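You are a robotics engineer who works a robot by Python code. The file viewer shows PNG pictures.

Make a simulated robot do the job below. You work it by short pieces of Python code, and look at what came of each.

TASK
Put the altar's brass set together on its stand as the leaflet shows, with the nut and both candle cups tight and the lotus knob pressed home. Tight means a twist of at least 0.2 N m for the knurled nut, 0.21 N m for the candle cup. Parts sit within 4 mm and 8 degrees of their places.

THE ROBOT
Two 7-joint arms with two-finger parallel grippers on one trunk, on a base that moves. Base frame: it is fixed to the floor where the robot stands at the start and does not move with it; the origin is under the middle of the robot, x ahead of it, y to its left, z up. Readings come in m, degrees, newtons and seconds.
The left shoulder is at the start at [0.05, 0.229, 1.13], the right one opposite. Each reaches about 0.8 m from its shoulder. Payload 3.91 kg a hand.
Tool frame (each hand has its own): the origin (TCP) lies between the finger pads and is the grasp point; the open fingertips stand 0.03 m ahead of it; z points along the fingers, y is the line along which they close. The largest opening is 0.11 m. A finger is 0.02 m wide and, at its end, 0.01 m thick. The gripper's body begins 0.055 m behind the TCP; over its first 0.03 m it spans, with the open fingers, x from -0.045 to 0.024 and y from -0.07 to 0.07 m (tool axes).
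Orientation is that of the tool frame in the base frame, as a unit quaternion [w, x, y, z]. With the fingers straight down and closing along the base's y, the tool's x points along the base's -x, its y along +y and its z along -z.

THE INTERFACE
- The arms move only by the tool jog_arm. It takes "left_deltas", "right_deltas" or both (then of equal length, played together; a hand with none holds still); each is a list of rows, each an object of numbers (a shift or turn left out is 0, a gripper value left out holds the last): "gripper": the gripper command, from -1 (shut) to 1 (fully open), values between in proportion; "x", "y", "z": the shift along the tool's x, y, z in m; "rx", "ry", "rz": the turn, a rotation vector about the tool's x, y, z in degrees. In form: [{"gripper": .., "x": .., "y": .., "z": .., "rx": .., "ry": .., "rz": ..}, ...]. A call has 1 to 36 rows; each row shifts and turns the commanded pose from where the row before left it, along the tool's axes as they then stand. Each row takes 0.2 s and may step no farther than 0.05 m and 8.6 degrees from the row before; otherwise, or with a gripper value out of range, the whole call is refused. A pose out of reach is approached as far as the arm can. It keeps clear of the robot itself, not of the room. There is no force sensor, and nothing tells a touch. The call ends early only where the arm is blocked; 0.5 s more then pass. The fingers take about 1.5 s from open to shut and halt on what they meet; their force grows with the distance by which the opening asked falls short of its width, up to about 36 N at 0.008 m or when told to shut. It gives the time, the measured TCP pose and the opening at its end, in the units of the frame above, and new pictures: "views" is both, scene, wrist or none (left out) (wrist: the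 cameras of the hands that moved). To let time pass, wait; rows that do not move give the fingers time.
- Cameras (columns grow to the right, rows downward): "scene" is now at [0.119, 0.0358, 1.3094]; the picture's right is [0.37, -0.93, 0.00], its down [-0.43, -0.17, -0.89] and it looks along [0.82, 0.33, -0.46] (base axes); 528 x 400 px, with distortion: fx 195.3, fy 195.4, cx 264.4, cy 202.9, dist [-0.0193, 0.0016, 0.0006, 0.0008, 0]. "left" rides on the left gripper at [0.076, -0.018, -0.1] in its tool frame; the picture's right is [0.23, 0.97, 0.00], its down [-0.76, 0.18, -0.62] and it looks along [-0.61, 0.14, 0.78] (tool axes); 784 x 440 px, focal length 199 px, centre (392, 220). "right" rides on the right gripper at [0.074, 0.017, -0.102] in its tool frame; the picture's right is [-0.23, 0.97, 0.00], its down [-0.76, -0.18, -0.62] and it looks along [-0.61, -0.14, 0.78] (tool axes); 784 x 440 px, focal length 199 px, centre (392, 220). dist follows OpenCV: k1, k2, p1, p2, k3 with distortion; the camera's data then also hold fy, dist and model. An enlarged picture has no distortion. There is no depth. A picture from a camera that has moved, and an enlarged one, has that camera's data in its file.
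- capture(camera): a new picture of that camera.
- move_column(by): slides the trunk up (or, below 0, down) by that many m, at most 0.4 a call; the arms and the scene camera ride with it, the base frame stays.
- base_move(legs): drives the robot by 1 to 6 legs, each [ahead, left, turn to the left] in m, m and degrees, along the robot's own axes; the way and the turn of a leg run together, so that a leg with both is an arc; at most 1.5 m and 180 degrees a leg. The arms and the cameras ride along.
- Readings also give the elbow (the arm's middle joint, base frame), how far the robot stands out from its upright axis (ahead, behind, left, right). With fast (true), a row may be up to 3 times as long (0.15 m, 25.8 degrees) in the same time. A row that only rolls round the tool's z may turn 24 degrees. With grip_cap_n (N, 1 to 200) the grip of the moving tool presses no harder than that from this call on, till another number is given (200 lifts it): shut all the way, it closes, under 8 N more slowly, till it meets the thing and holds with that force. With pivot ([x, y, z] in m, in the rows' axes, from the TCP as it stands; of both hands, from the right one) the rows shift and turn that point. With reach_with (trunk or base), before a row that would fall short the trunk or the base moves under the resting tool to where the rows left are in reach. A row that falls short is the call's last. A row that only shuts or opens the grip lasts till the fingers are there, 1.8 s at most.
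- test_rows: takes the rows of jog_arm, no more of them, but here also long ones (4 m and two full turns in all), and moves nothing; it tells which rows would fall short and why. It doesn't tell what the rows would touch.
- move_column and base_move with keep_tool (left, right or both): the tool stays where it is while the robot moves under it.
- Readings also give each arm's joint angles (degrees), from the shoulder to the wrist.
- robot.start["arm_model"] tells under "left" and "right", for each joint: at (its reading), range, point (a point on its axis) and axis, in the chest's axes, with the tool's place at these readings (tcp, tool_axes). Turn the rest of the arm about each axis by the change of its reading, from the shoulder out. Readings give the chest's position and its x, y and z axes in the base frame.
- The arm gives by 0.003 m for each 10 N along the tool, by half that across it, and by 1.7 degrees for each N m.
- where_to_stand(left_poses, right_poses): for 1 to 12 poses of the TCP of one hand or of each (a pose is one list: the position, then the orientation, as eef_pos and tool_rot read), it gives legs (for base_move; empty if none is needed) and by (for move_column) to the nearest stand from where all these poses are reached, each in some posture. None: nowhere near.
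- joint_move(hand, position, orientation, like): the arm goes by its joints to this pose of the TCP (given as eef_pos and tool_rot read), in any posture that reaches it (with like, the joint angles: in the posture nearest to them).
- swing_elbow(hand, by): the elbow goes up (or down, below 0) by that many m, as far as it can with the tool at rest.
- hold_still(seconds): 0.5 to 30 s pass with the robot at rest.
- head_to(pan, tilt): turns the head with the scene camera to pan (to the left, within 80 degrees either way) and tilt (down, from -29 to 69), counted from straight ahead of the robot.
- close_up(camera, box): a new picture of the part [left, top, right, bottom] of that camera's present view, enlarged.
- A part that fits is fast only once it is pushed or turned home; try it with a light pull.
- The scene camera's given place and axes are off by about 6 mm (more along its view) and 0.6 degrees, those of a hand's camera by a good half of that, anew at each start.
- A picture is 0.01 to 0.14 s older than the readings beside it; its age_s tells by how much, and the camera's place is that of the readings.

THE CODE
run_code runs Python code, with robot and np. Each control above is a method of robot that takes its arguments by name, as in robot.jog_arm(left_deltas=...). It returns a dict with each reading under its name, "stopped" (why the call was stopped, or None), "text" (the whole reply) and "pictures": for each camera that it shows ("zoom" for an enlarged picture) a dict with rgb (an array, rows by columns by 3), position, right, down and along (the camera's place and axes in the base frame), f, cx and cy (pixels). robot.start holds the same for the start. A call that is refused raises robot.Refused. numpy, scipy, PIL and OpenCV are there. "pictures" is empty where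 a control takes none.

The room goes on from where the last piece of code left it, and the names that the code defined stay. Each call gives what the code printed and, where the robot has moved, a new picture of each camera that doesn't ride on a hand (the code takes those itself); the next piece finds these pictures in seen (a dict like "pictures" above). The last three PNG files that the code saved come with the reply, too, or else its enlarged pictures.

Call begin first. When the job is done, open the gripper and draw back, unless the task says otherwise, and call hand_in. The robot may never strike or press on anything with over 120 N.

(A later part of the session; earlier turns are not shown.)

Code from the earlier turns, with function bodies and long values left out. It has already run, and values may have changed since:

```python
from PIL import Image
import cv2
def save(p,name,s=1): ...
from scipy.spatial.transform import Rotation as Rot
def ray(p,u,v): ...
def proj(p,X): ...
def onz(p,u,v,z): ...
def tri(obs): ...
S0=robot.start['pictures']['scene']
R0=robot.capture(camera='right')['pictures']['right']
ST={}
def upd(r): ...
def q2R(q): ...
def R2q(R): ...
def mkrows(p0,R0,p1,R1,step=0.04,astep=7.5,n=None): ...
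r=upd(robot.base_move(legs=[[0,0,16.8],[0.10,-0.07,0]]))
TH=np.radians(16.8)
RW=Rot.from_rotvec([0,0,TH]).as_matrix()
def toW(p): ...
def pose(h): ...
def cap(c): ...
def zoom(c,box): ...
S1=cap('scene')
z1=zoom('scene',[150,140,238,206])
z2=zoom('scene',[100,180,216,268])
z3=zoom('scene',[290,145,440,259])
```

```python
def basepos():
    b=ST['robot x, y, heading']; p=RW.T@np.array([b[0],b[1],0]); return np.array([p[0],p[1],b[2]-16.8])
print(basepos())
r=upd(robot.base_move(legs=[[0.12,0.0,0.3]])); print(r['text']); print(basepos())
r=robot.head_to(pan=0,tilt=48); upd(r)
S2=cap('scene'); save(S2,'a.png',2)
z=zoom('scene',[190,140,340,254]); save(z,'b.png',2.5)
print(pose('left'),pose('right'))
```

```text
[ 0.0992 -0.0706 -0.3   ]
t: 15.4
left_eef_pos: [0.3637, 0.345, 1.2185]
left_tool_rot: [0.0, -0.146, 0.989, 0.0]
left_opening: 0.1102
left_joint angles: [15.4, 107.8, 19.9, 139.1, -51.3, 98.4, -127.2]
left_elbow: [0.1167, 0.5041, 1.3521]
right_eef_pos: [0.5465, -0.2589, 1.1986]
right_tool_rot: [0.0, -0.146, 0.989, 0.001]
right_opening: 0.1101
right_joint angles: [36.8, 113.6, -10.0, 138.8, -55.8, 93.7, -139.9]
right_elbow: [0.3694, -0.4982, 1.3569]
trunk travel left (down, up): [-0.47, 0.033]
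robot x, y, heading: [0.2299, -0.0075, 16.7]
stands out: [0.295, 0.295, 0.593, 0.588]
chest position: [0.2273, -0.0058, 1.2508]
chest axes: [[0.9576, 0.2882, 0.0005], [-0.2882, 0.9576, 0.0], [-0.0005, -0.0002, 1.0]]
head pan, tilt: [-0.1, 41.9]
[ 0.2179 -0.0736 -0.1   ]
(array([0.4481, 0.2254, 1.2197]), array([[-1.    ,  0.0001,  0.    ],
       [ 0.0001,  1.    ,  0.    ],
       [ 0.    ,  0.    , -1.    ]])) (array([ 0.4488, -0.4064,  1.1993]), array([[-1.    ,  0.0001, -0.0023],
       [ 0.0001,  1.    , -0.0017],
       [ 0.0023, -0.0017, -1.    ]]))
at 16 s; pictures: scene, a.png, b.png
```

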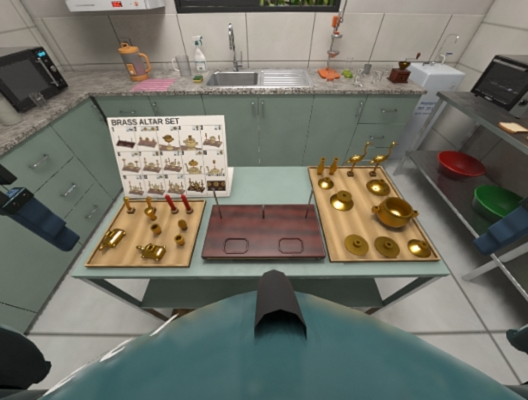

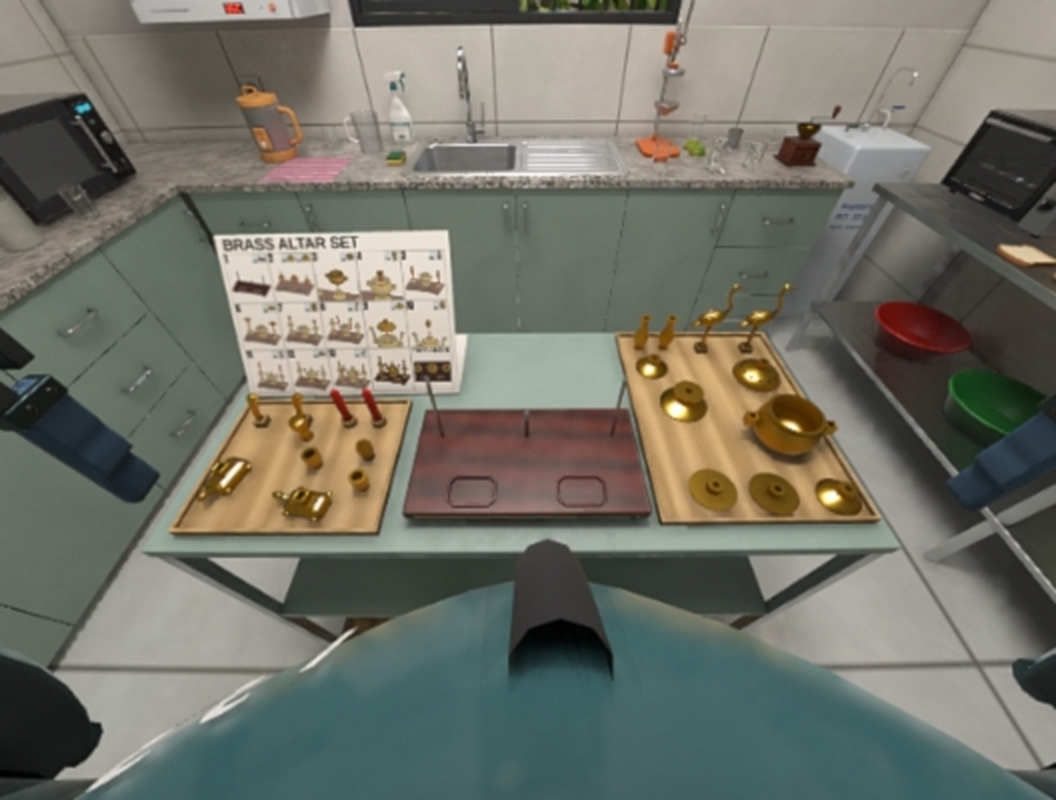

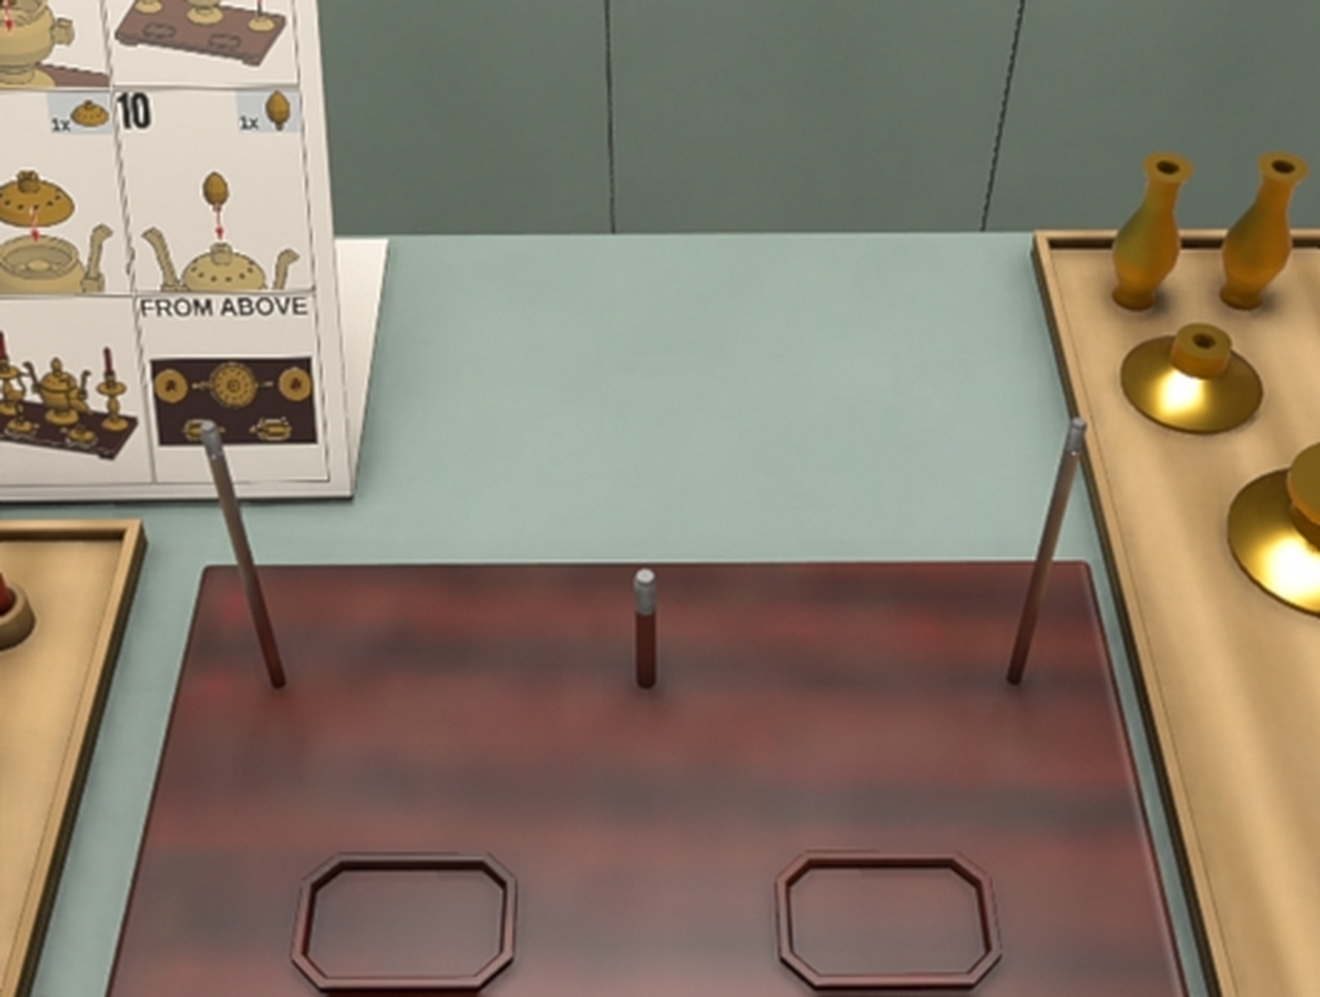

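```python
def ori(yaw=0,tilt=0,roll=0):
    return Rot.from_euler('z',yaw,degrees=True).as_matrix()@Rot.from_euler('y',-tilt,degrees=True).as_matrix()@np.diag([1.,-1,-1])@Rot.from_euler('z',roll,degrees=True).as_matrix()
CMD={h:pose(h) for h in('left','right')}
LOG=[]
def rerr(Ra,Rb): return np.degrees(Rot.from_matrix(Ra@Rb.T).as_rotvec())
def applyrows(p,R,rows):
    p=p.copy();R=R.copy()
    for w in rows:
        p=p+R@np.array([w.get('x',0),w.get('y',0),w.get('z',0)])
        R=R@Rot.from_rotvec(np.radians([w.get('rx',0),w.get('ry',0),w.get('rz',0)])).as_matrix()
    return p,R
def jog(h,rows,quiet=False,**kw):
    for i in range(0,len(rows),36):
        ch=rows[i:i+36]
        r=upd(robot.jog_arm(**{h+'_deltas':ch},**kw))
        CMD[h]=applyrows(*CMD[h],ch)
        p,R=pose(h)
        e=p-CMD[h][0];er=rerr(R,CMD[h][1]); LOG.append((h,CMD[h],(p,R)))
        if r['stopped']:
            print('STOPPED',r['stopped']); print(r['text']); CMD[h]=(p,R); raise RuntimeError('stopped')
    if not quiet: print(h,'at',p,'err mm',np.round(e*1000,1),'deg',np.round(er,2),'open',ST[h+'_opening'],'t',ST['t'])
    return r
def path(h,wps,step=0.04,astep=7.5,start=None):
    p,R=CMD[h] if start is None else start; rows=[]
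    for w in wps:
        p1=p if w[0] is None else np.array(w[0],float); R1=R if w[1] is None else w[1]
        rows+=mkrows(p,R,p1,R1,step,astep); p,R=p1,R1
    return rows
def test(h,wps):
    rows=path(h,wps,step=0.3,astep=45)
    return robot.test_rows(**{h+'_deltas':rows})['text']
def go(h,p=None,R=None,step=0.04,astep=7.5,**kw): return jog(h,path(h,[(p,R)],step,astep),**kw)
def gos(h,wps,step=0.04,astep=7.5,**kw): return jog(h,path(h,wps,step,astep),**kw)
wl=[([0.55,0.2,1.2],ori(270,0)),([0.6,0.2,1.2],ori(360,0))]
wr=[([0.55,-0.35,1.2],ori(90,0)),([0.6,-0.35,1.2],ori(0,0))]
print(test('left',wl));print(test('right',wr))
gos('left',wl); r=gos('right',wr); print(r['text'])
L1=cap('left');R1=cap('right'); save(L1,'a.png');save(R1,'b.png')
```

```text
every row is in reach
every row is in reach
left at [0.602  0.1994 1.1986] err mm [ 2.  -0.6 -1.4] deg [-0.1   0.13  0.22] open 0.1102 t 21.9
right at [ 0.5981 -0.3494  1.2003] err mm [-1.9  0.6  0.3] deg [ 0.11 -0.02 -0.25] open 0.1101 t 27.1
t: 27.1
left_eef_pos: [0.5187, 0.365, 1.1986]
left_tool_rot: [0.002, 0.989, 0.147, 0.001]
left_opening: 0.1102
left_joint angles: [-20.9, 134.8, 29.2, 114.0, -51.0, 75.1, 38.7]
left_elbow: [0.2404, 0.456, 1.4543]
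right_eef_pos: [0.6736, -0.1616, 1.2003]
right_tool_rot: [-0.001, 0.99, 0.144, 0.0]
right_opening: 0.1101
right_joint angles: [-19.0, 134.4, 27.4, 114.4, -50.9, 75.3, 37.7]
right_elbow: [0.4882, -0.3924, 1.4537]
right joints allow a turn about the tool's z of: [140.0, -220.0]
trunk travel left (down, up): [-0.47, 0.033]
robot x, y, heading: [0.2302, -0.0074, 16.7]
stands out: [0.486, 0.295, 0.516, 0.519]
chest position: [0.228, -0.0056, 1.2503]
chest axes: [[0.9576, 0.2882, 0.0], [-0.2882, 0.9576, 0.0001], [0.0, -0.0001, 1.0]]
head pan, tilt: [-0.1, 48.0]
at 27 s; pictures: scene, a.png, b.png
```

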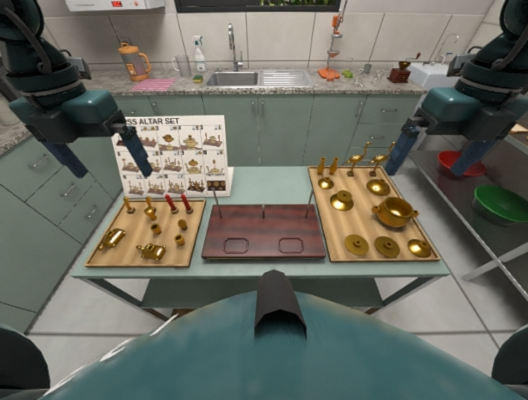

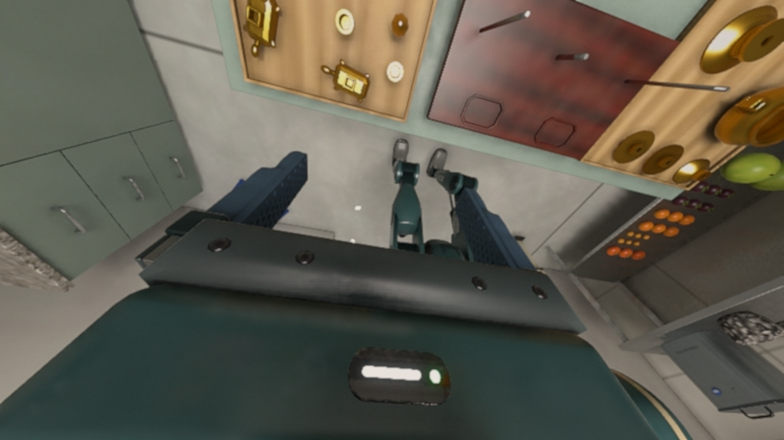

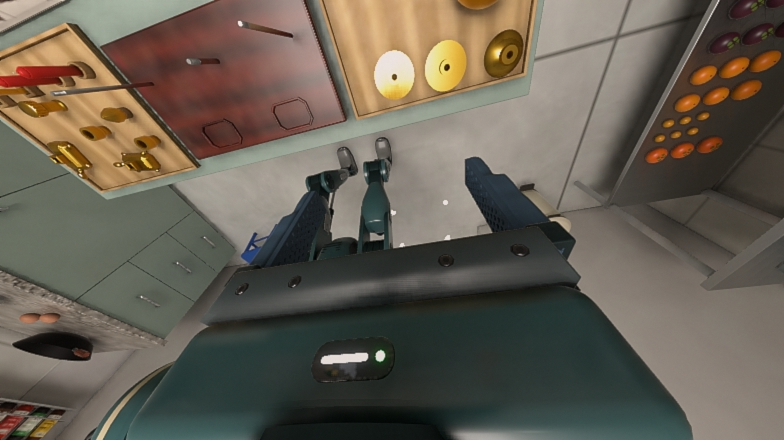

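```python
for i in range(3):
    go('right',[0.6,-0.35,1.17]); go('right',[0.6,-0.35,1.2])
for i in range(3):
    upd(robot.hold_still(seconds=1)); print(pose('right')[0],ST['right_tool_rot'],ST['chest position'])
for i in range(3):
    jog('right',[dict(x=0)])
def mount(h,pic):
    p,R=pose(h); return R.T@(pic['position']-p),R.T@np.stack([pic['right'],pic['down'],pic['along']],1)
print(mount('right',cap('right'))); print(mount('left',cap('left')))
```

```text
right at [ 0.5975 -0.3507  1.1709] err mm [-2.5 -0.7  0.9] deg [-0.11  0.02 -0.12] open 0.1101 t 27.7
right at [ 0.5976 -0.3512  1.2004] err mm [-2.4 -1.2  0.4] deg [ 0.1  -0.13 -0.  ] open 0.1101 t 28.4
right at [ 0.5977 -0.3502  1.1704] err mm [-2.3 -0.2  0.4] deg [-0.1   0.13 -0.12] open 0.1101 t 29.0
right at [ 0.5992 -0.3495  1.2017] err mm [-0.8  0.5  1.7] deg [-0.03 -0.23  0.11] open 0.1101 t 29.7
right at [ 0.5993 -0.3491  1.1713] err mm [-0.7  0.9  1.3] deg [-0.11  0.02 -0.12] open 0.1101 t 30.4
right at [ 0.5982 -0.3494  1.2014] err mm [-1.8  0.6  1.4] deg [-0.02 -0.11 -0.12] open 0.1101 t 31.0
[ 0.5986 -0.3496  1.2012] [0.001, 0.989, 0.145, 0.0] [0.2279, -0.0055, 1.2504]
[ 0.5985 -0.3496  1.2012] [0.001, 0.989, 0.145, 0.0] [0.2279, -0.0055, 1.2504]
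[ 0.5985 -0.3496  1.2012] [0.001, 0.989, 0.145, 0.0] [0.2279, -0.0055, 1.2504]
right at [ 0.5985 -0.3496  1.2012] err mm [-1.5  0.4  1.2] deg [-0.11  0.02 -0.12] open 0.1101 t 34.2
right at [ 0.5985 -0.3496  1.2012] err mm [-1.5  0.4  1.2] deg [-0.11  0.02 -0.12] open 0.1101 t 34.5
right at [ 0.5985 -0.3496  1.2012] err mm [-1.5  0.4  1.2] deg [-0.11  0.02 -0.12] open 0.1101 t 34.8
(array([ 0.0709,  0.0172, -0.1014]), array([[-0.2272, -0.7626, -0.6058],
       [ 0.9738, -0.1766, -0.143 ],
       [ 0.0021, -0.6223,  0.7828]]))
(array([ 0.0749, -0.0192, -0.1001]), array([[ 0.2262, -0.7618, -0.607 ],
       [ 0.974 ,  0.1784,  0.1391],
       [ 0.0023, -0.6227,  0.7826]]))
at 35 s; pictures: scene
```

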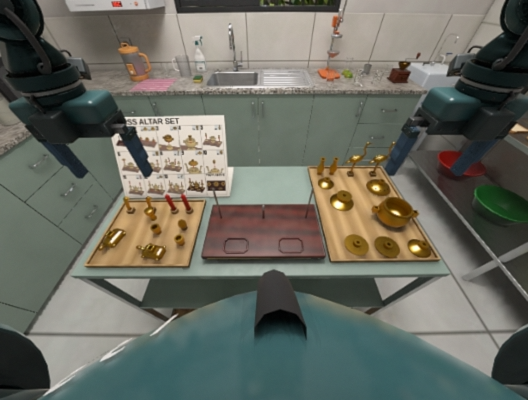

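```python
print(R0['position'],R0['right'],R0['down'],R0['along'])
def mountc(h,pic):
    p,R=CMD[h]; return R.T@(pic['position']-p),R.T@np.stack([pic['right'],pic['down'],pic['along']],1)
D=[]
for i in range(8):
    go('right',[0.6,-0.35,1.2-0.02*(i%2==0)],quiet=True)
    a=cap('right'); m1=mount('right',a); m2=mountc('right',a)
    upd(robot.hold_still(seconds=0.6))
    b=cap('right'); m3=mount('right',b); m4=mountc('right',b)
    print(m1[0]*1000,m2[0]*1000,'|',m3[0]*1000,m4[0]*1000, rerr(m4[1],m3[1]), ST['chest position'])
    D.append((m3,m4))
print(np.mean([d[0][0] for d in D],0),np.std([d[0][0] for d in D],0),np.mean([d[1][0] for d in D],0),np.std([d[1][0] for d in D],0))
print([np.round(rerr(d[1][1],D[0][1][1]),2) for d in D])
```

```text
[ 0.2178 -0.3158  1.1806] [ 0.2288  0.9735 -0.0016] [ 0.7615 -0.178   0.6232] [ 0.6064 -0.1438 -0.7821]
[  72.6847   17.0818 -100.1875] [  69.9473   17.9399 -101.3   ] | [  72.5601   17.1492 -100.3873] [  70.0341   17.6528 -101.8   ] [-0.1134 -0.0167  0.1183] [0.2279, -0.0055, 1.2504]
[  72.6369   18.6539 -100.5355] [  70.1027   16.7334 -101.9   ] | [  72.455    17.8483 -100.2859] [  70.4387   16.3125 -101.    ] [-0.1134 -0.0167  0.1183] [0.228, -0.0055, 1.2504]
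[  72.168    17.6594 -100.9   ] [  70.5326   17.3854 -102.1   ] | [  72.0717   17.7347 -100.886 ] [  70.4567   16.9447 -102.5   ] [-0.1134 -0.0167  0.1183] [0.2279, -0.0054, 1.2504]
[  73.6929   17.9293 -101.2354] [  70.8108   17.156  -103.6   ] | [  73.5562   17.6584 -101.2866] [  70.9065   17.1849 -103.2   ] [-0.1134 -0.0167  0.1183] [0.228, -0.0055, 1.2504]
[  72.2918   18.7435 -102.4841] [  71.3472   17.1091 -103.1   ] | [  72.2918   18.7437 -102.5841] [  71.3472   17.1091 -103.    ] [-0.1134 -0.0167  0.1183] [0.2279, -0.0055, 1.2504]
[  72.6385   19.231  -101.8508] [  71.7392   17.5408 -103.3   ] | [  72.4072   19.403  -101.7828] [  71.3852   17.3295 -102.8   ] [-0.1134 -0.0167  0.1183] [0.228, -0.0055, 1.2504]
[  71.392    17.1137 -100.7   ] [  71.2894   17.3006 -101.9   ] | [  71.2957   17.1887 -100.7869] [  71.0889   16.9267 -102.4   ] [-0.1134 -0.0167  0.1183] [0.2279, -0.0054, 1.2504]
[  71.9928   15.8487 -101.6531] [  70.4856   16.849  -102.1   ] | [  71.8285   16.1451 -101.7892] [  70.715    17.1271 -101.9   ] [-0.1134 -0.0167  0.0049] [0.228, -0.0055, 1.2504]
[ 0.0723  0.0177 -0.1012] [0.0006 0.0009 0.0007] [ 0.0708  0.0171 -0.1023] [0.0004 0.0004 0.0007]
[array([ 0., -0., -0.]), array([-0.09,  0.04,  0.07]), array([-0.05, -0.01, -0.08]), array([-0.16,  0.01, -0.09]), array([-0.04,  0.04, -0.1 ]), array([-0.05,  0.03, -0.03]), array([-0.1 , -0.  , -0.13]), array([-0.05,  0.03, -0.06])]
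at 44 s; pictures: scene
```

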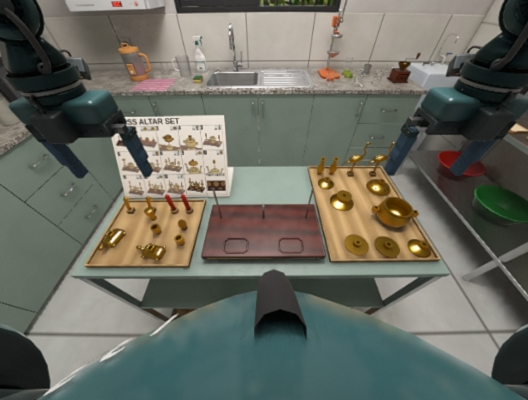

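```python
def gray(p): return cv2.cvtColor(p['rgb'],cv2.COLOR_RGB2GRAY).astype(np.float32)
P0=np.array([0.6,-0.35,1.2])
ref=None
for d in [(0,0,0),(0.03,0,0),(-0.03,0,0),(0,0.03,0),(0,-0.03,0),(0,0,0.03),(0,0,-0.03),(0.03,0,0),(0,0.1,0)]:
    if any(d): go('right',P0+d,quiet=True); go('right',P0,quiet=True)
    out=[]
    for k in range(2):
        z=zoom('right',[340,30,470,103]); g=gray(z)
        if ref is None: ref=g
        Wm=np.eye(2,3,dtype=np.float32)
        _,Wm=cv2.findTransformECC(ref,g,Wm,cv2.MOTION_TRANSLATION,(3,100,1e-6),None,5)
        out.append(np.round(Wm[:,2]/z['f']*470,2))
        upd(robot.hold_still(seconds=0.7))
    print(d,out,np.round((pose('right')[0]-P0)*1000,1),np.round((z['position']-P0)*1000,1))
save(z,'a.png')
```

```text
(0, 0, 0) [array([ 0., -0.], dtype=float32), array([ 0.02, -0.01], dtype=float32)] [-1.2 -1.1  0.1] [ 70.7 -17.  101.9]
(0.03, 0, 0) [array([1.94, 1.32], dtype=float32), array([1.74, 1.23], dtype=float32)] [-0.9  1.6  1.6] [ 72.3 -16.3 105. ]
(-0.03, 0, 0) [array([ 1.28, -1.74], dtype=float32), array([ 1.44, -0.86], dtype=float32)] [-0.4  1.   2.1] [ 71.3 -15.4 102.4]
(0, 0.03, 0) [array([ 3.81, -0.07], dtype=float32), array([ 2.86, -0.03], dtype=float32)] [-1.3  2.7  2.6] [ 71.6 -15.6 103.7]
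(0, -0.03, 0) [array([0.67, 0.31], dtype=float32), array([1.26, 0.7 ], dtype=float32)] [-0.1  1.6  2.6] [ 72.6 -15.2 103.6]
(0, 0, 0.03) [array([ 1.03, -1.52], dtype=float32), array([ 1.05, -1.47], dtype=float32)] [-3.  -0.5  2.7] [ 71.5 -15.9 103.1]
(0, 0, -0.03) [array([ 2.09, -0.83], dtype=float32), array([ 1.56, -1.14], dtype=float32)] [-0.8  1.4  0.6] [ 71.8 -15.4 102.8]
(0.03, 0, 0) [array([1.34, 0.53], dtype=float32), array([1.09, 0.28], dtype=float32)] [-1.3  1.1 -1.7] [ 72.4 -17.2 101.4]
(0, 0.1, 0) [array([0.96, 2.85], dtype=float32), array([0.73, 2.51], dtype=float32)] [0.2 0.1 1.1] [ 72.9 -16.5 102.1]
at 69 s; pictures: scene, a.png
```

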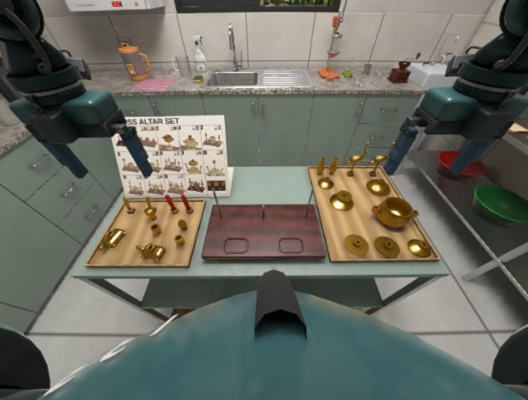

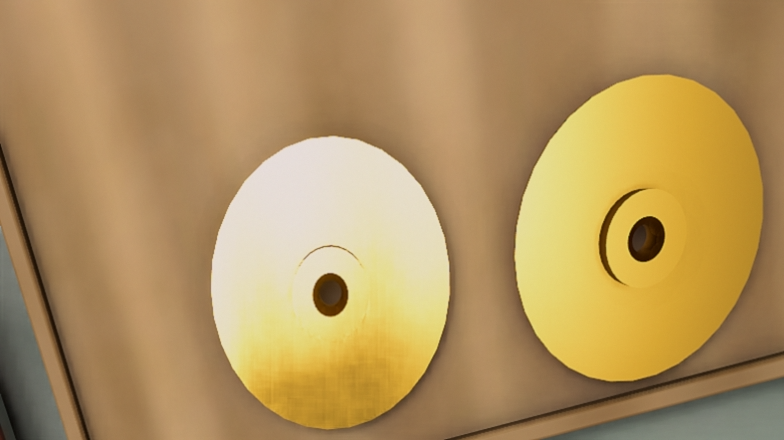

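```python
S0w=toW(S0)
print('leaf TL',tri([(S0w,178,154),(S1,128.5,131),(S2,107.5,117)]))
print('leaf TR',tri([(S0w,266,154),(S1,229,130),(S2,224.5,115.5)]))
print('leaf BR',tri([(S0w,264,221.5),(S1,232.5,200.5),(S2,230.5,196.5)]))
print('rodL top',tri([(L1,527,14),(R1,57,93),(S2,213.6,188.7)]))
print('rodL bot',tri([(L1,480,31),(R1,153,84),(S2,221.7,218)]))
print('rodC top',tri([(L1,586,57),(R1,189,62),(S2,263.3,205.5)]))
print('rodC bot',tri([(L1,557,57),(R1,219,62),(S2,263.4,218)]))
print('rodR top',tri([(L1,727,89),(R1,240,24),(S2,312.6,188.3)]))
print('rodR bot',tri([(L1,625,81),(R1,292,36),(S2,305.4,217.6)]))
print('tray corner',tri([(L1,582,159),(R1,358,117),(S2,330.5,260.5)]))
```

```text
leaf TL (array([1.0272, 0.4971, 1.0877]), array([0.0005, 0.0001, 0.0004]))
leaf TR (array([0.9983, 0.0663, 1.1008]), array([0.0025, 0.0018, 0.0019]))
leaf BR (array([0.8854, 0.068 , 0.8175]), array([0.0006, 0.0017, 0.0011]))
rodL top (array([0.7486, 0.0808, 0.9872]), array([0.0033, 0.0066, 0.0043]))
rodL bot (array([0.748 , 0.0814, 0.8458]), array([0.0034, 0.0049, 0.0041]))
rodC top (array([ 0.7467, -0.0666,  0.9146]), array([0.0036, 0.005 , 0.0035]))
rodC bot (array([ 0.7472, -0.0665,  0.8471]), array([0.004 , 0.0055, 0.0036]))
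rodR top (array([ 0.7459, -0.2123,  0.9939]), array([0.0043, 0.0048, 0.0033]))
rodR bot (array([ 0.7465, -0.2137,  0.85  ]), array([0.0038, 0.0047, 0.0038]))
tray corner (array([ 0.5996, -0.2761,  0.8281]), array([0.0033, 0.0029, 0.0008]))
at 69 s; pictures: none, as the robot has not moved
```

```python
BASEINT={'left':dict(f=199.,cx=392.,cy=220.),'right':dict(f=199.,cx=392.,cy=220.)}
def aim(p,X,roll=0):
    d=np.array(X,float)-np.array(p,float); yaw=np.degrees(np.arctan2(d[1],d[0])); tilt=np.degrees(np.arctan2(np.hypot(d[0],d[1]),-d[2]))
    return ori(yaw,tilt,roll)
def lookraw(c,X,size,full=None):
    full=full or cap(c)
    uv=proj(full,X); dep=(np.array(X)-full['position'])@full['along']
    H,Wd=full['rgb'].shape[:2]
    w=min(Wd,max(size/dep*full['f'],Wd/6.)); hh=w*H/Wd
    l=np.clip(uv[0]-w/2,0,Wd-w); t=np.clip(uv[1]-hh/2,0,H-hh)
    return zoom(c,[l,t,l+w,t+hh])
CAL={'left':[],'right':[]}
LC=np.array([0.94,0.28,0.96])
def calview(h,p,roll,X=LC,size=0.6):
    R=aim(p,X,roll)
    t=test(h,[(p,R)])
    if not t.startswith('every'):
        print('skip',p,roll,t[:300]); return
    go(h,p,R,quiet=True); upd(robot.hold_still(seconds=0.8))
    z=lookraw(h,X,size); z['tcp']=pose(h); z['cmd']=CMD[h]; CAL[h].append(z)
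    print(p,roll,np.round((z['tcp'][0]-CMD[h][0])*1000,1),np.round(rerr(z['tcp'][1],CMD[h][1]),2))
for p,roll in [((0.70,0.28,1.13),0),((0.72,0.28,1.13),45),((0.72,0.28,1.13),90),((0.72,0.45,1.13),45),((0.72,0.45,1.12),-20),((0.72,0.28,1.13),-60),((0.72,0.28,1.13),-120),((0.74,0.12,1.13),-70),((0.74,0.12,1.12),0),((0.82,0.26,1.2),0),((0.80,0.26,1.18),70),((0.72,0.28,1.06),0),((0.62,0.28,1.08),0),((0.78,0.28,1.08),-10)]:
    calview('left',p,roll)
def sheet(pics,name,cols=4,s=0.4):
    ims=[cv2.resize(p['rgb'] if isinstance(p,dict) else p,None,fx=s,fy=s,interpolation=cv2.INTER_AREA if s<1 else cv2.INTER_CUBIC) for p in pics]
    H=max(i.shape[0] for i in ims);Wd=max(i.shape[1] for i in ims)
    rows=(len(ims)+cols-1)//cols; o=np.zeros((rows*H,cols*Wd,3),np.uint8)
    for k,i in enumerate(ims): o[k//cols*H:k//cols*H+i.shape[0],k%cols*Wd:k%cols*Wd+i.shape[1]]=i
    Image.fromarray(o).save(name)
sheet(CAL['left'],'a.png')
```

```text
(0.7, 0.28, 1.13) 0 [ 0.5  0.8 -1.2] [-0.16  0.08 -0.19]
(0.72, 0.28, 1.13) 45 [ 0.  -0.5 -0.8] [ 0.15  0.13 -0.23]
(0.72, 0.28, 1.13) 90 [ 0.8 -0.6 -0.3] [ 0.   -0.06 -0.03]
(0.72, 0.45, 1.13) 45 [ 1.2  0.8 -2.8] [-0.11  0.05 -0.31]
(0.72, 0.45, 1.12) -20 [ 1.5 -0.1 -0.8] [ 0.09 -0.19 -0.06]
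(0.72, 0.28, 1.13) -60 [ 1.4  0.4 -1.6] [ 0.08 -0.14  0.02]
(0.72, 0.28, 1.13) -120 [ 1.7  0.1 -2.2] [-0.1   0.18 -0.1 ]
skip (0.74, 0.12, 1.13) -70 left hand would fall short: row 1 (row 1: joint 1, 2 at its end (1 is at the shoulder); short by 0.019 m and 5.0 degrees; another posture of the arm reaches the last pose; with reach_with the robot looks for a place from which the rows are in reach)
skip (0.74, 0.12, 1.12) 0 left hand would fall short: row 3 (row 3: joint 1, 2 at its end (1 is at the shoulder); short by 0.023 m and 14.0 degrees; another posture of the arm reaches the last pose; with reach_with the robot looks for a place from which the rows are in reach)
(0.82, 0.26, 1.2) 0 [-0.  -0.6 -0.9] [-0.15 -0.04 -0.28]
skip (0.8, 0.26, 1.18) 70 left hand would fall short: row 2 (row 2: joint 7 at its end (1 is at the shoulder); short by 0.013 m and 33.0 degrees; another posture of the arm reaches the last pose; with reach_with the robot looks for a place from which the rows are in reach)
(0.72, 0.28, 1.06) 0 [ 1.8 -0.6 -0.4] [ 0.11  0.05 -0.18]
(0.62, 0.28, 1.08) 0 [ 1.6 -1.7 -0.9] [-0.05 -0.21 -0.02]
(0.78, 0.28, 1.08) -10 [ 2.5 -0.7 -1.5] [ 0.28  0.16 -0.17]
at 99 s; pictures: scene, a.png
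```

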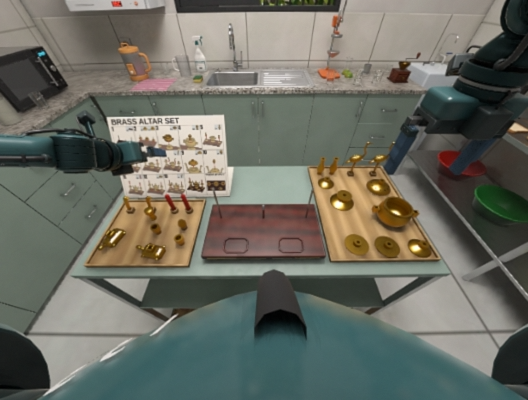

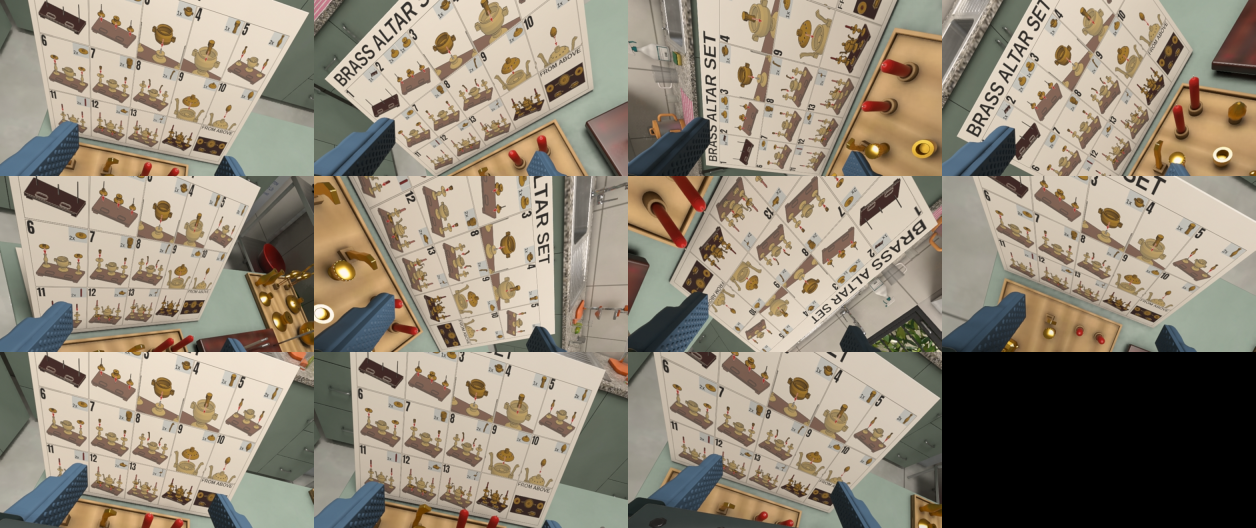

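```python
go('left',(0.74,0.2,1.09),aim((0.74,0.2,1.09),(0.92,0.17,0.86),0)); upd(robot.hold_still(seconds=0.8))
z=lookraw('left',LC,0.6); z['tcp']=pose('left'); z['cmd']=CMD['left']; CAL['left'].append(z)
f=cap('left')
save(lookraw('left',(0.905,0.15,0.87),0.2,f),'a.png',1.8)
save(lookraw('left',(0.905,0.30,0.87),0.2,f),'b.png',1.8)
save(lookraw('left',(0.94,0.24,0.95),0.28,f),'c.png',1.8)
```

```text
left at [0.7403 0.1994 1.0883] err mm [ 0.3 -0.6 -1.7] deg [ 0.03  0.07 -0.05] open 0.1102 t 100.2
at 101 s; pictures: scene, a.png, b.png, c.png
```

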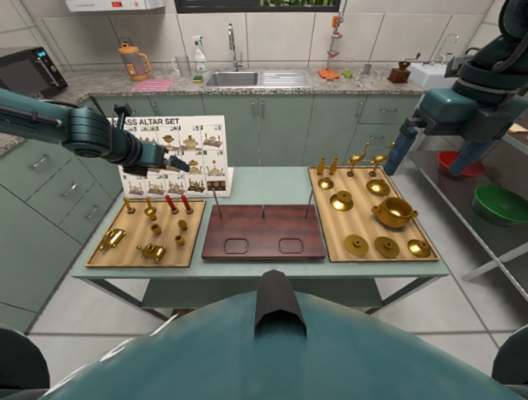

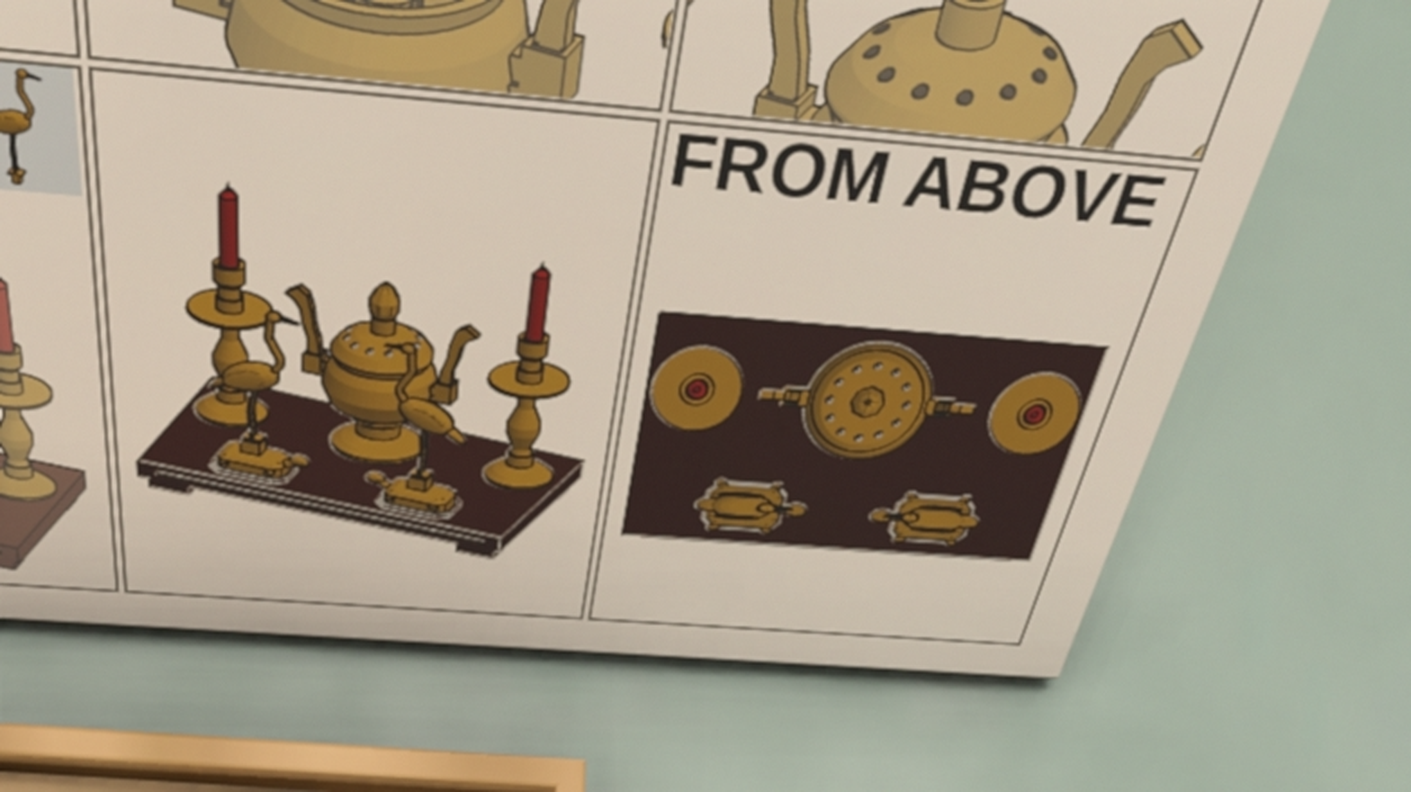

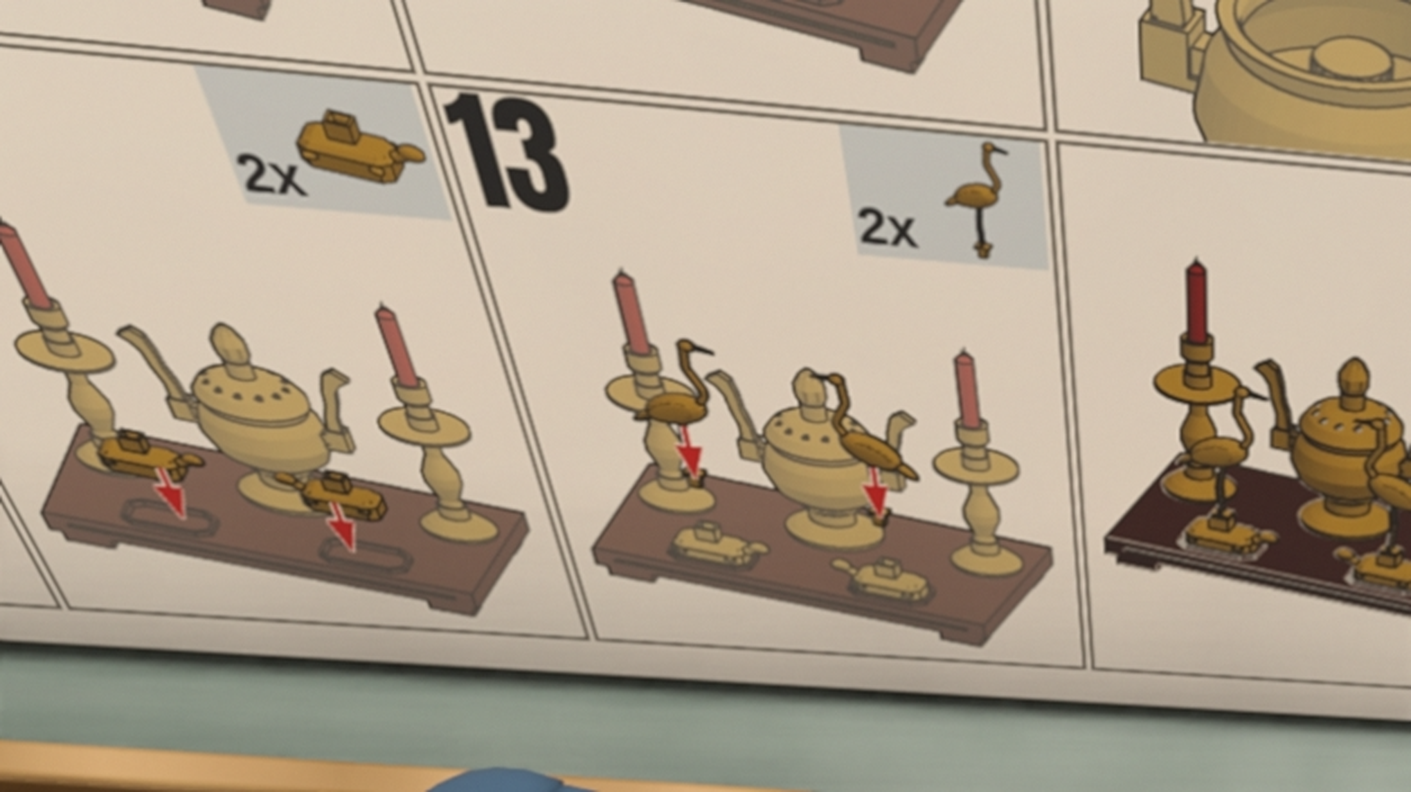

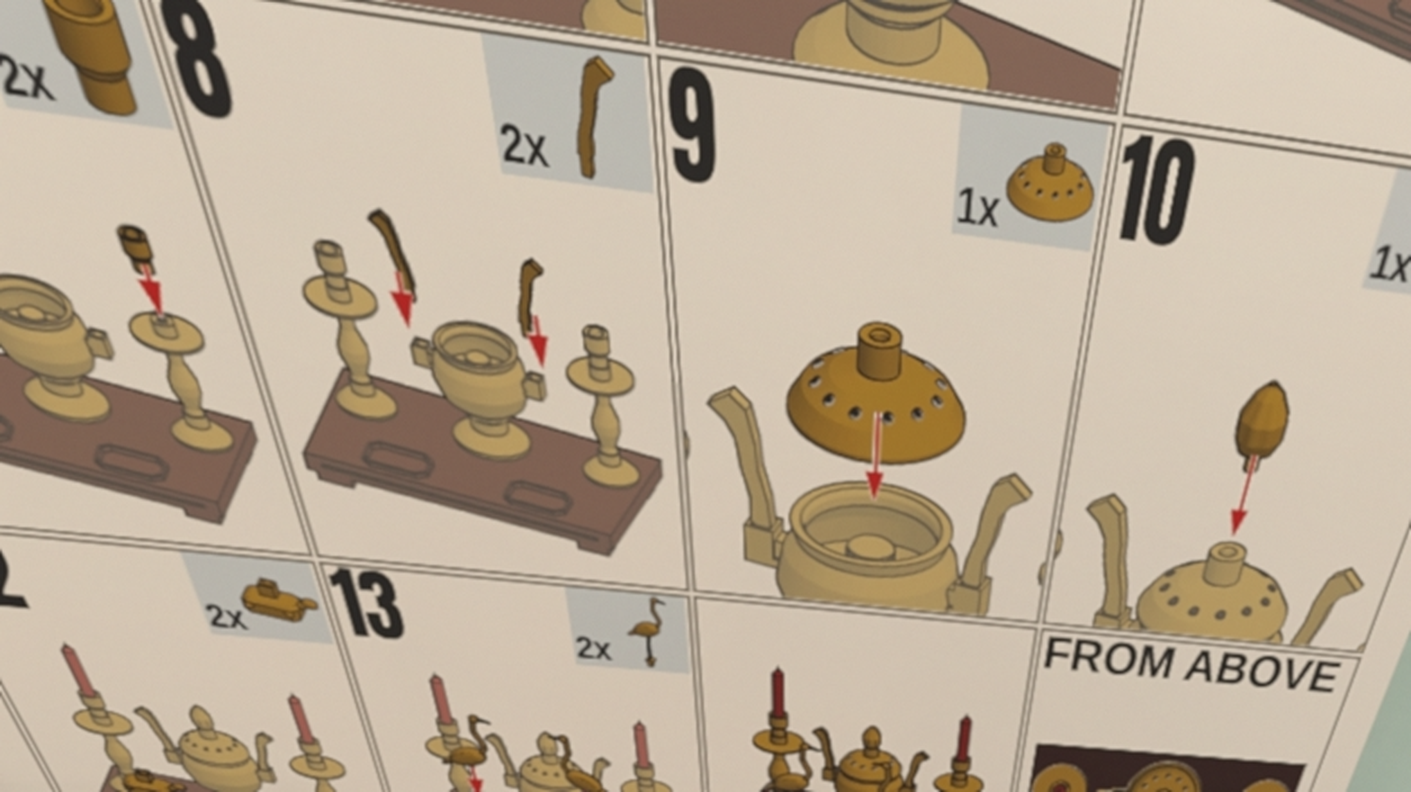

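```python
save(lookraw('left',(0.975,0.32,1.03),0.36,f),'b.png',1.8)
for p,roll in [((0.76,0.13,1.13),30),((0.78,0.18,1.15),75),((0.76,0.40,1.15),80),((0.76,0.42,1.15),0)]:
    calview('left',p,roll)
go('left',(0.55,0.45,1.15),ori(0,20))
for p,roll in [((0.68,-0.1,1.14),0),((0.72,0.05,1.13),0),((0.72,0.05,1.13),-45),((0.72,0.05,1.13),-90),((0.70,0.12,1.13),-45),((0.66,0.14,1.12),0),((0.72,0.05,1.13),50),((0.72,0.05,1.13),100),((0.75,0.1,1.15),120),((0.76,0.1,1.18),60),((0.78,0.08,1.18),0),((0.76,0.1,1.17),-60),((0.62,0.1,1.08),0),((0.74,0.12,1.1),0),((0.8,0.0,1.12),0)]:
    calview('right',p,roll,X=np.array([0.94,0.24,0.96]))
sheet(CAL['right'],'a.png')
```

```text
skip (0.76, 0.13, 1.13) 30 left hand would fall short: row 1 (row 1: joint 1, 2 at its end (1 is at the shoulder); short by 0.012 m and 6.0 degrees; another posture of the arm reaches the last pose; with reach_with the robot looks for a place from which the rows are in reach)
(0.78, 0.18, 1.15) 75 [-1.4 -1.5 -1.3] [ 0.08 -0.24  0.26]
(0.76, 0.4, 1.15) 80 [ 0.2 -0.9 -1.9] [-0.02  0.01 -0.24]
(0.76, 0.42, 1.15) 0 [ 2.2 -0.3 -0.9] [ 0.06 -0.04 -0.27]
left at [0.5507 0.4522 1.1478] err mm [ 0.7  2.2 -2.2] deg [-0.03 -0.39  0.26] open 0.1102 t 112.0
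skip (0.68, -0.1, 1.14) 0 right hand would fall short: row 2 (row 2: joint 1, 5 at its end (1 is at the shoulder); short by 0.007 m and 2.0 degrees; another posture of the arm reaches the last pose; with reach_with the robot looks for a place from which the rows are in reach)
skip (0.72, 0.05, 1.13) 0 right hand would fall short: row 2 (row 2: joint 1, 2 at its end (1 is at the shoulder); short by 0.161 m and 26.0 degrees; another posture of the arm reaches the last pose; with reach_with the robot looks for a place from which the rows are in reach)
skip (0.72, 0.05, 1.13) -45 right hand would fall short: row 2, 3 (row 2: joint 1, 2 at its end (1 is at the shoulder); short by 0.037 m and 8.0 degrees; another posture of the arm reaches the last pose; with reach_with the robot looks for a place from which the rows are in reach)
skip (0.72, 0.05, 1.13) -90 right hand would fall short: row 3, 4 (row 3: joint 1, 2 at its end (1 is at the shoulder); short by 0.1 m and 33.0 degrees; another posture of the arm reaches the last pose; with reach_with the robot looks for a place from which the rows are in reach)
skip (0.7, 0.12, 1.13) -45 right hand would fall short: row 1, 2 (row 1: joint 1, 2 at its end (1 is at the shoulder); short by 0.035 m and 6.0 degrees; another posture of the arm reaches the last pose; with reach_with the robot looks for a place from which the rows are in reach)
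skip (0.66, 0.14, 1.12) 0 right hand would fall short: row 1, 2 (row 1: joint 1, 2 at its end (1 is at the shoulder); short by 0.029 m and 4.0 degrees; another posture of the arm reaches the last pose; with reach_with the robot looks for a place from which the rows are in reach)
skip (0.72, 0.05, 1.13) 50 right hand would fall short: row 2 (row 2: joint 1, 2 at its end (1 is at the shoulder); short by 0.144 m and 20.0 degrees; another posture of the arm reaches the last pose; with reach_with the robot looks for a place from which the rows are in reach)
skip (0.72, 0.05, 1.13) 100 right hand would fall short: row 2 (row 2: joint 1, 2 at its end (1 is at the shoulder); short by 0.131 m and 25.0 degrees; another posture of the arm reaches the last pose; with reach_with the robot looks for a place from which the rows are in reach)
skip (0.75, 0.1, 1.15) 120 right hand would fall short: row 2, 3 (row 2: joint 1, 2 at its end (1 is at the shoulder); short by 0.05 m and 10.0 degrees; another posture of the arm reaches the last pose; with reach_with the robot looks for a place from which the rows are in reach)
skip (0.76, 0.1, 1.18) 60 right hand would fall short: row 2 (row 2: joint 1, 2 at its end (1 is at the shoulder); short by 0.234 m and 24.0 degrees; another posture of the arm reaches the last pose; with reach_with the robot looks for a place from which the rows are in reach)
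skip (0.78, 0.08, 1.18) 0 right hand would fall short: row 2 (row 2: joint 1, 2 at its end (1 is at the shoulder); short by 0.23 m and 31.0 degrees; another posture of the arm reaches the last pose; with reach_with the robot looks for a place from which the rows are in reach)
skip (0.76, 0.1, 1.17) -60 right hand would fall short: row 2, 3 (row 2: joint 1, 2 at its end (1 is at the shoulder); short by 0.108 m and 23.0 degrees; another posture of the arm reaches the last pose; with reach_with the robot looks for a place from which the rows are in reach)
skip (0.62, 0.1, 1.08) 0 right hand would fall short: row 2 (row 2: joint 1, 2 at its end (1 is at the shoulder); short by 0.235 m and 37.0 degrees; another posture of the arm reaches the last pose; with reach_with the robot looks for a place from which the rows are in reach)
skip (0.74, 0.12, 1.1) 0 right hand would fall short: row 1, 2 (row 1: joint 1, 2 at its end (1 is at the shoulder); short by 0.014 m and 2.0 degrees; another posture of the arm reaches the last pose; with reach_with the robot looks for a place from which the rows are in reach)
skip (0.8, 0.0, 1.12) 0 right hand would fall short: row 2 (row 2: joint 1, 2 at its end (1 is at the shoulder); short by 0.115 m and 23.0 degrees; another posture of the arm reaches the last pose; with reach_with the robot looks for a place from which the rows are in reach)
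Traceback (most recent call last):
  File "code17", line 7, in <module>
    sheet(CAL['right'],'a.png')
    ~~~~~^^^^^^^^^^^^^^^^^^^^^^
  File "code15", line 26, in sheet
    H=max(i.shape[0] for i in ims);Wd=max(i.shape[1] for i in ims)
ValueError: max() iterable argument is empty
at 112 s; pictures: scene, b.png
```

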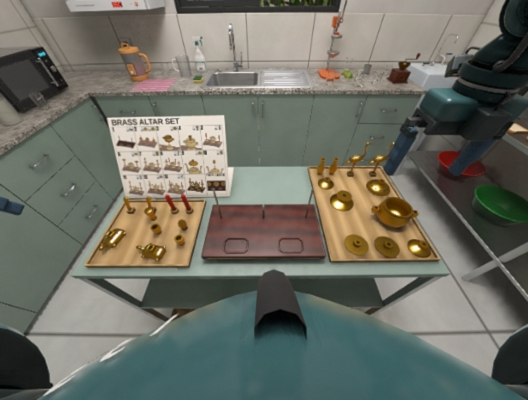

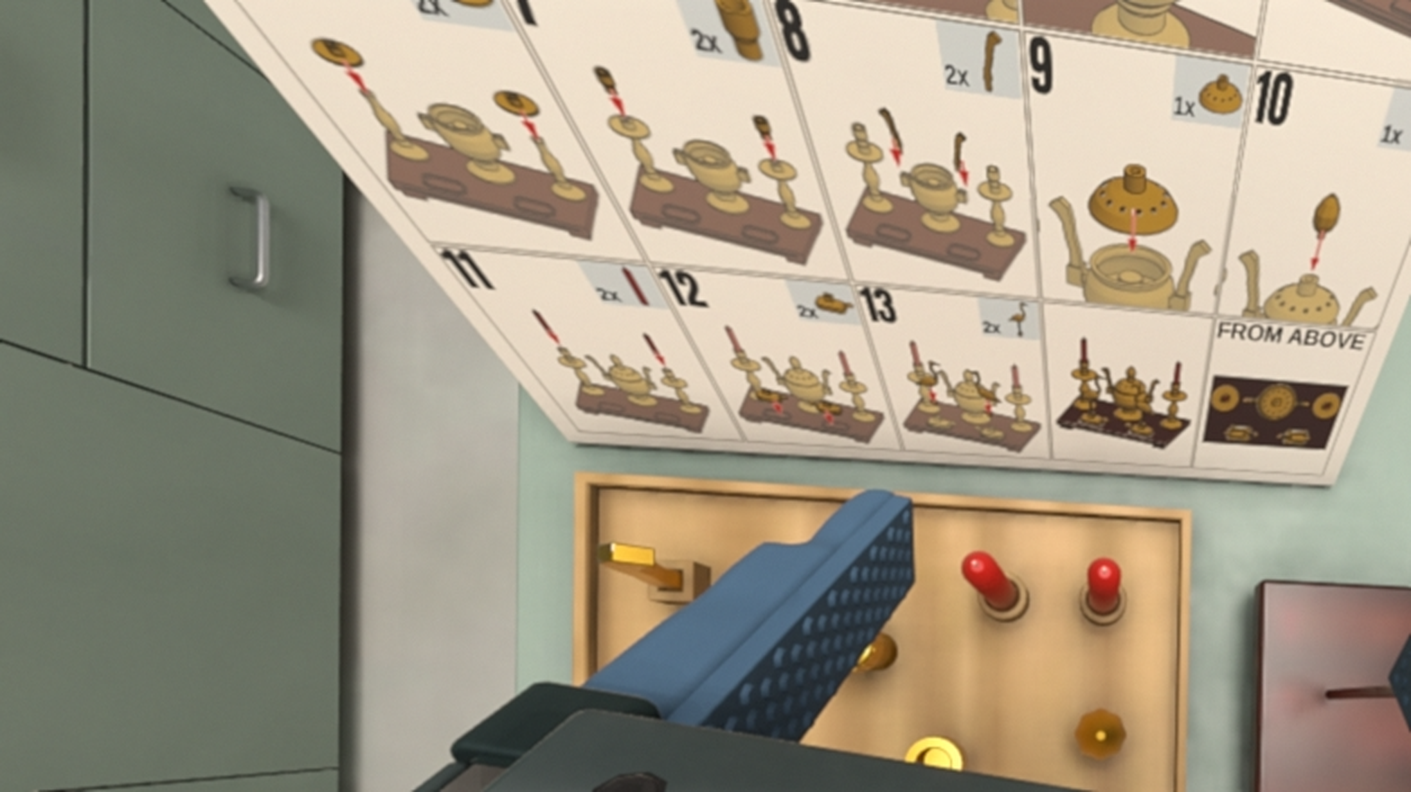

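```python
AM=robot.start['arm_model']
def chest():
    return RW.T@np.array(ST['chest position'],float), RW.T@np.array(ST['chest axes'],float).T
def fkc(h,q):
    m=AM[h]; R=np.eye(3); t=np.zeros(3); pts=[];axs=[]
    for i in range(7):
        a=np.array(m['axis'][i],float);a/=np.linalg.norm(a); p=np.array(m['point'][i],float)
        pts.append(R@p+t); axs.append(R@a)
        Ri=Rot.from_rotvec(a*np.radians(q[i]-m['at'][i])).as_matrix()
        t=t+R@(p-Ri@p); R=R@Ri
    return R@np.array(m['tcp'])+t, R@np.array(m['tool_axes']).T, np.array(pts),np.array(axs)
def fk(h,q,ch=None):
    c,C=ch or chest(); p,R,pts,axs=fkc(h,q); return C@p+c,C@R,pts@C.T+c,axs@C.T
for h in('left','right'):
    p,R,pts,_=fk(h,ST[h+'_joint angles']); print(h,ST[h+'_joint angles'],p-pose(h)[0],rerr(R,pose(h)[1]),pts[3],RW.T@np.array(ST[h+'_elbow']))
def ik(h,p,R,q0,ch=None,it=150,center=0.3):
    ch=ch or chest(); rg=np.array(AM[h]['range']); mid=rg.mean(1); half=(rg[:,1]-rg[:,0])/2
    q=np.array(q0,float)
    for k in range(it):
        pp,RR,pts,axs=fk(h,q,ch)
        e=np.r_[p-pp,0.3*Rot.from_matrix(R@RR.T).as_rotvec()]
        J=np.vstack([np.cross(axs,pp-pts).T,0.3*axs.T])
        Jp=J.T@np.linalg.inv(J@J.T+1e-4*np.eye(6))
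        u=(q-mid)/half; g=-u**5
        dq=np.degrees(Jp@e)+(center*20*(np.eye(7)-np.linalg.pinv(J)@J)@g if k<it-10 else 0)
        s=np.abs(dq).max()
        if s>15: dq*=15/s
        q=np.clip(q+dq,rg[:,0],rg[:,1])
    pp,RR,pts,_=fk(h,q,ch)
    return q,np.linalg.norm(pp-p),np.linalg.norm(rerr(RR,R)),pts[3]
for p,roll in [((0.68,-0.1,1.14),0),((0.72,0.05,1.13),0),((0.76,0.1,1.18),60)]:
    print(ik('right',np.array(p),aim(p,(0.94,0.24,0.96),roll),[0,60,0,90,0,0,0]))
print(ik('right',np.array([0.6,-0.35,1.2]),ori(0,0),ST['right_joint angles']))
print(ik('right',np.array([0.747,-0.213,0.9]),ori(0,45),[0,60,0,90,0,0,0]))
print(ik('right',np.array([0.747,0.081,0.9]),ori(30,45),[0,60,0,90,0,0,0]))
print(ik('right',np.array([0.747,-0.066,0.95]),ori(0,0),[0,60,0,90,0,0,0]))
```

```text
left [2.4, 147.1, -43.7, 112.2, -17.2, 33.0, -37.3] [-0.0004 -0.0013 -0.0004] [-0.0001  0.0424 -0.1211] [0.2702 0.337  1.5035] [0.2696 0.3384 1.5038]
right [-30.9, 124.6, 44.7, 114.1, -60.1, 85.5, 44.7] [-0.0002 -0.0008 -0.0002] [-0.0572  0.0448  0.0311] [ 0.3742 -0.5482  1.4037] [ 0.3718 -0.5453  1.4047]
(array([  96.6803,   48.5559, -105.1031,  125.2883,   28.8243,  -25.6454, -114.0712]), np.float64(2.5172027167143304e-16), np.float64(1.9895607932267924e-14), array([ 0.4845, -0.5206,  1.2704]))
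(array([  90.0876,   13.8623,  -94.4829,  103.0498,   34.5532,  -52.3927, -109.8481]), np.float64(1.8875832159447664e-16), np.float64(3.173804309997383e-14), array([ 0.5715, -0.356 ,  1.249 ]))
(array([ 92.786 ,  -1.8853, -81.9769,  76.6458,  59.3139, -64.0617, -73.9564]), np.float64(2.486410087150353e-16), np.float64(5.410266406296927e-14), array([ 0.5745, -0.2711,  1.2679]))
(array([-24.5315, 129.1818,  35.4892, 114.0871, -55.8185,  80.2521,  41.3037]), np.float64(2.220446049250313e-16), np.float64(7.16028093290834e-15), array([ 0.3655, -0.5339,  1.4296]))
(array([  53.5525,   37.2354,  -84.1537,  101.2979,   13.2747,  -65.4833, -100.3908]), np.float64(1.7772239894833365e-16), np.float64(2.747152782378628e-14), array([ 0.4751, -0.4727,  1.0979]))
(array([  62.4393,   -3.3117,  -94.4718,   68.0752,   24.4497,  -50.431 , -115.9817]), np.float64(2.482534153247273e-16), np.float64(4.2156694146418727e-14), array([ 0.5384, -0.2632,  1.1061]))
(array([ 81.8642,   3.9749, -98.6766,  60.7171, -92.6623,  78.0157,  57.5896]), np.float64(3.64275408404521e-16), np.float64(9.711674529088677e-15), array([ 0.5729, -0.3028,  1.2032]))
at 112 s; pictures: none, as the robot has not moved
```

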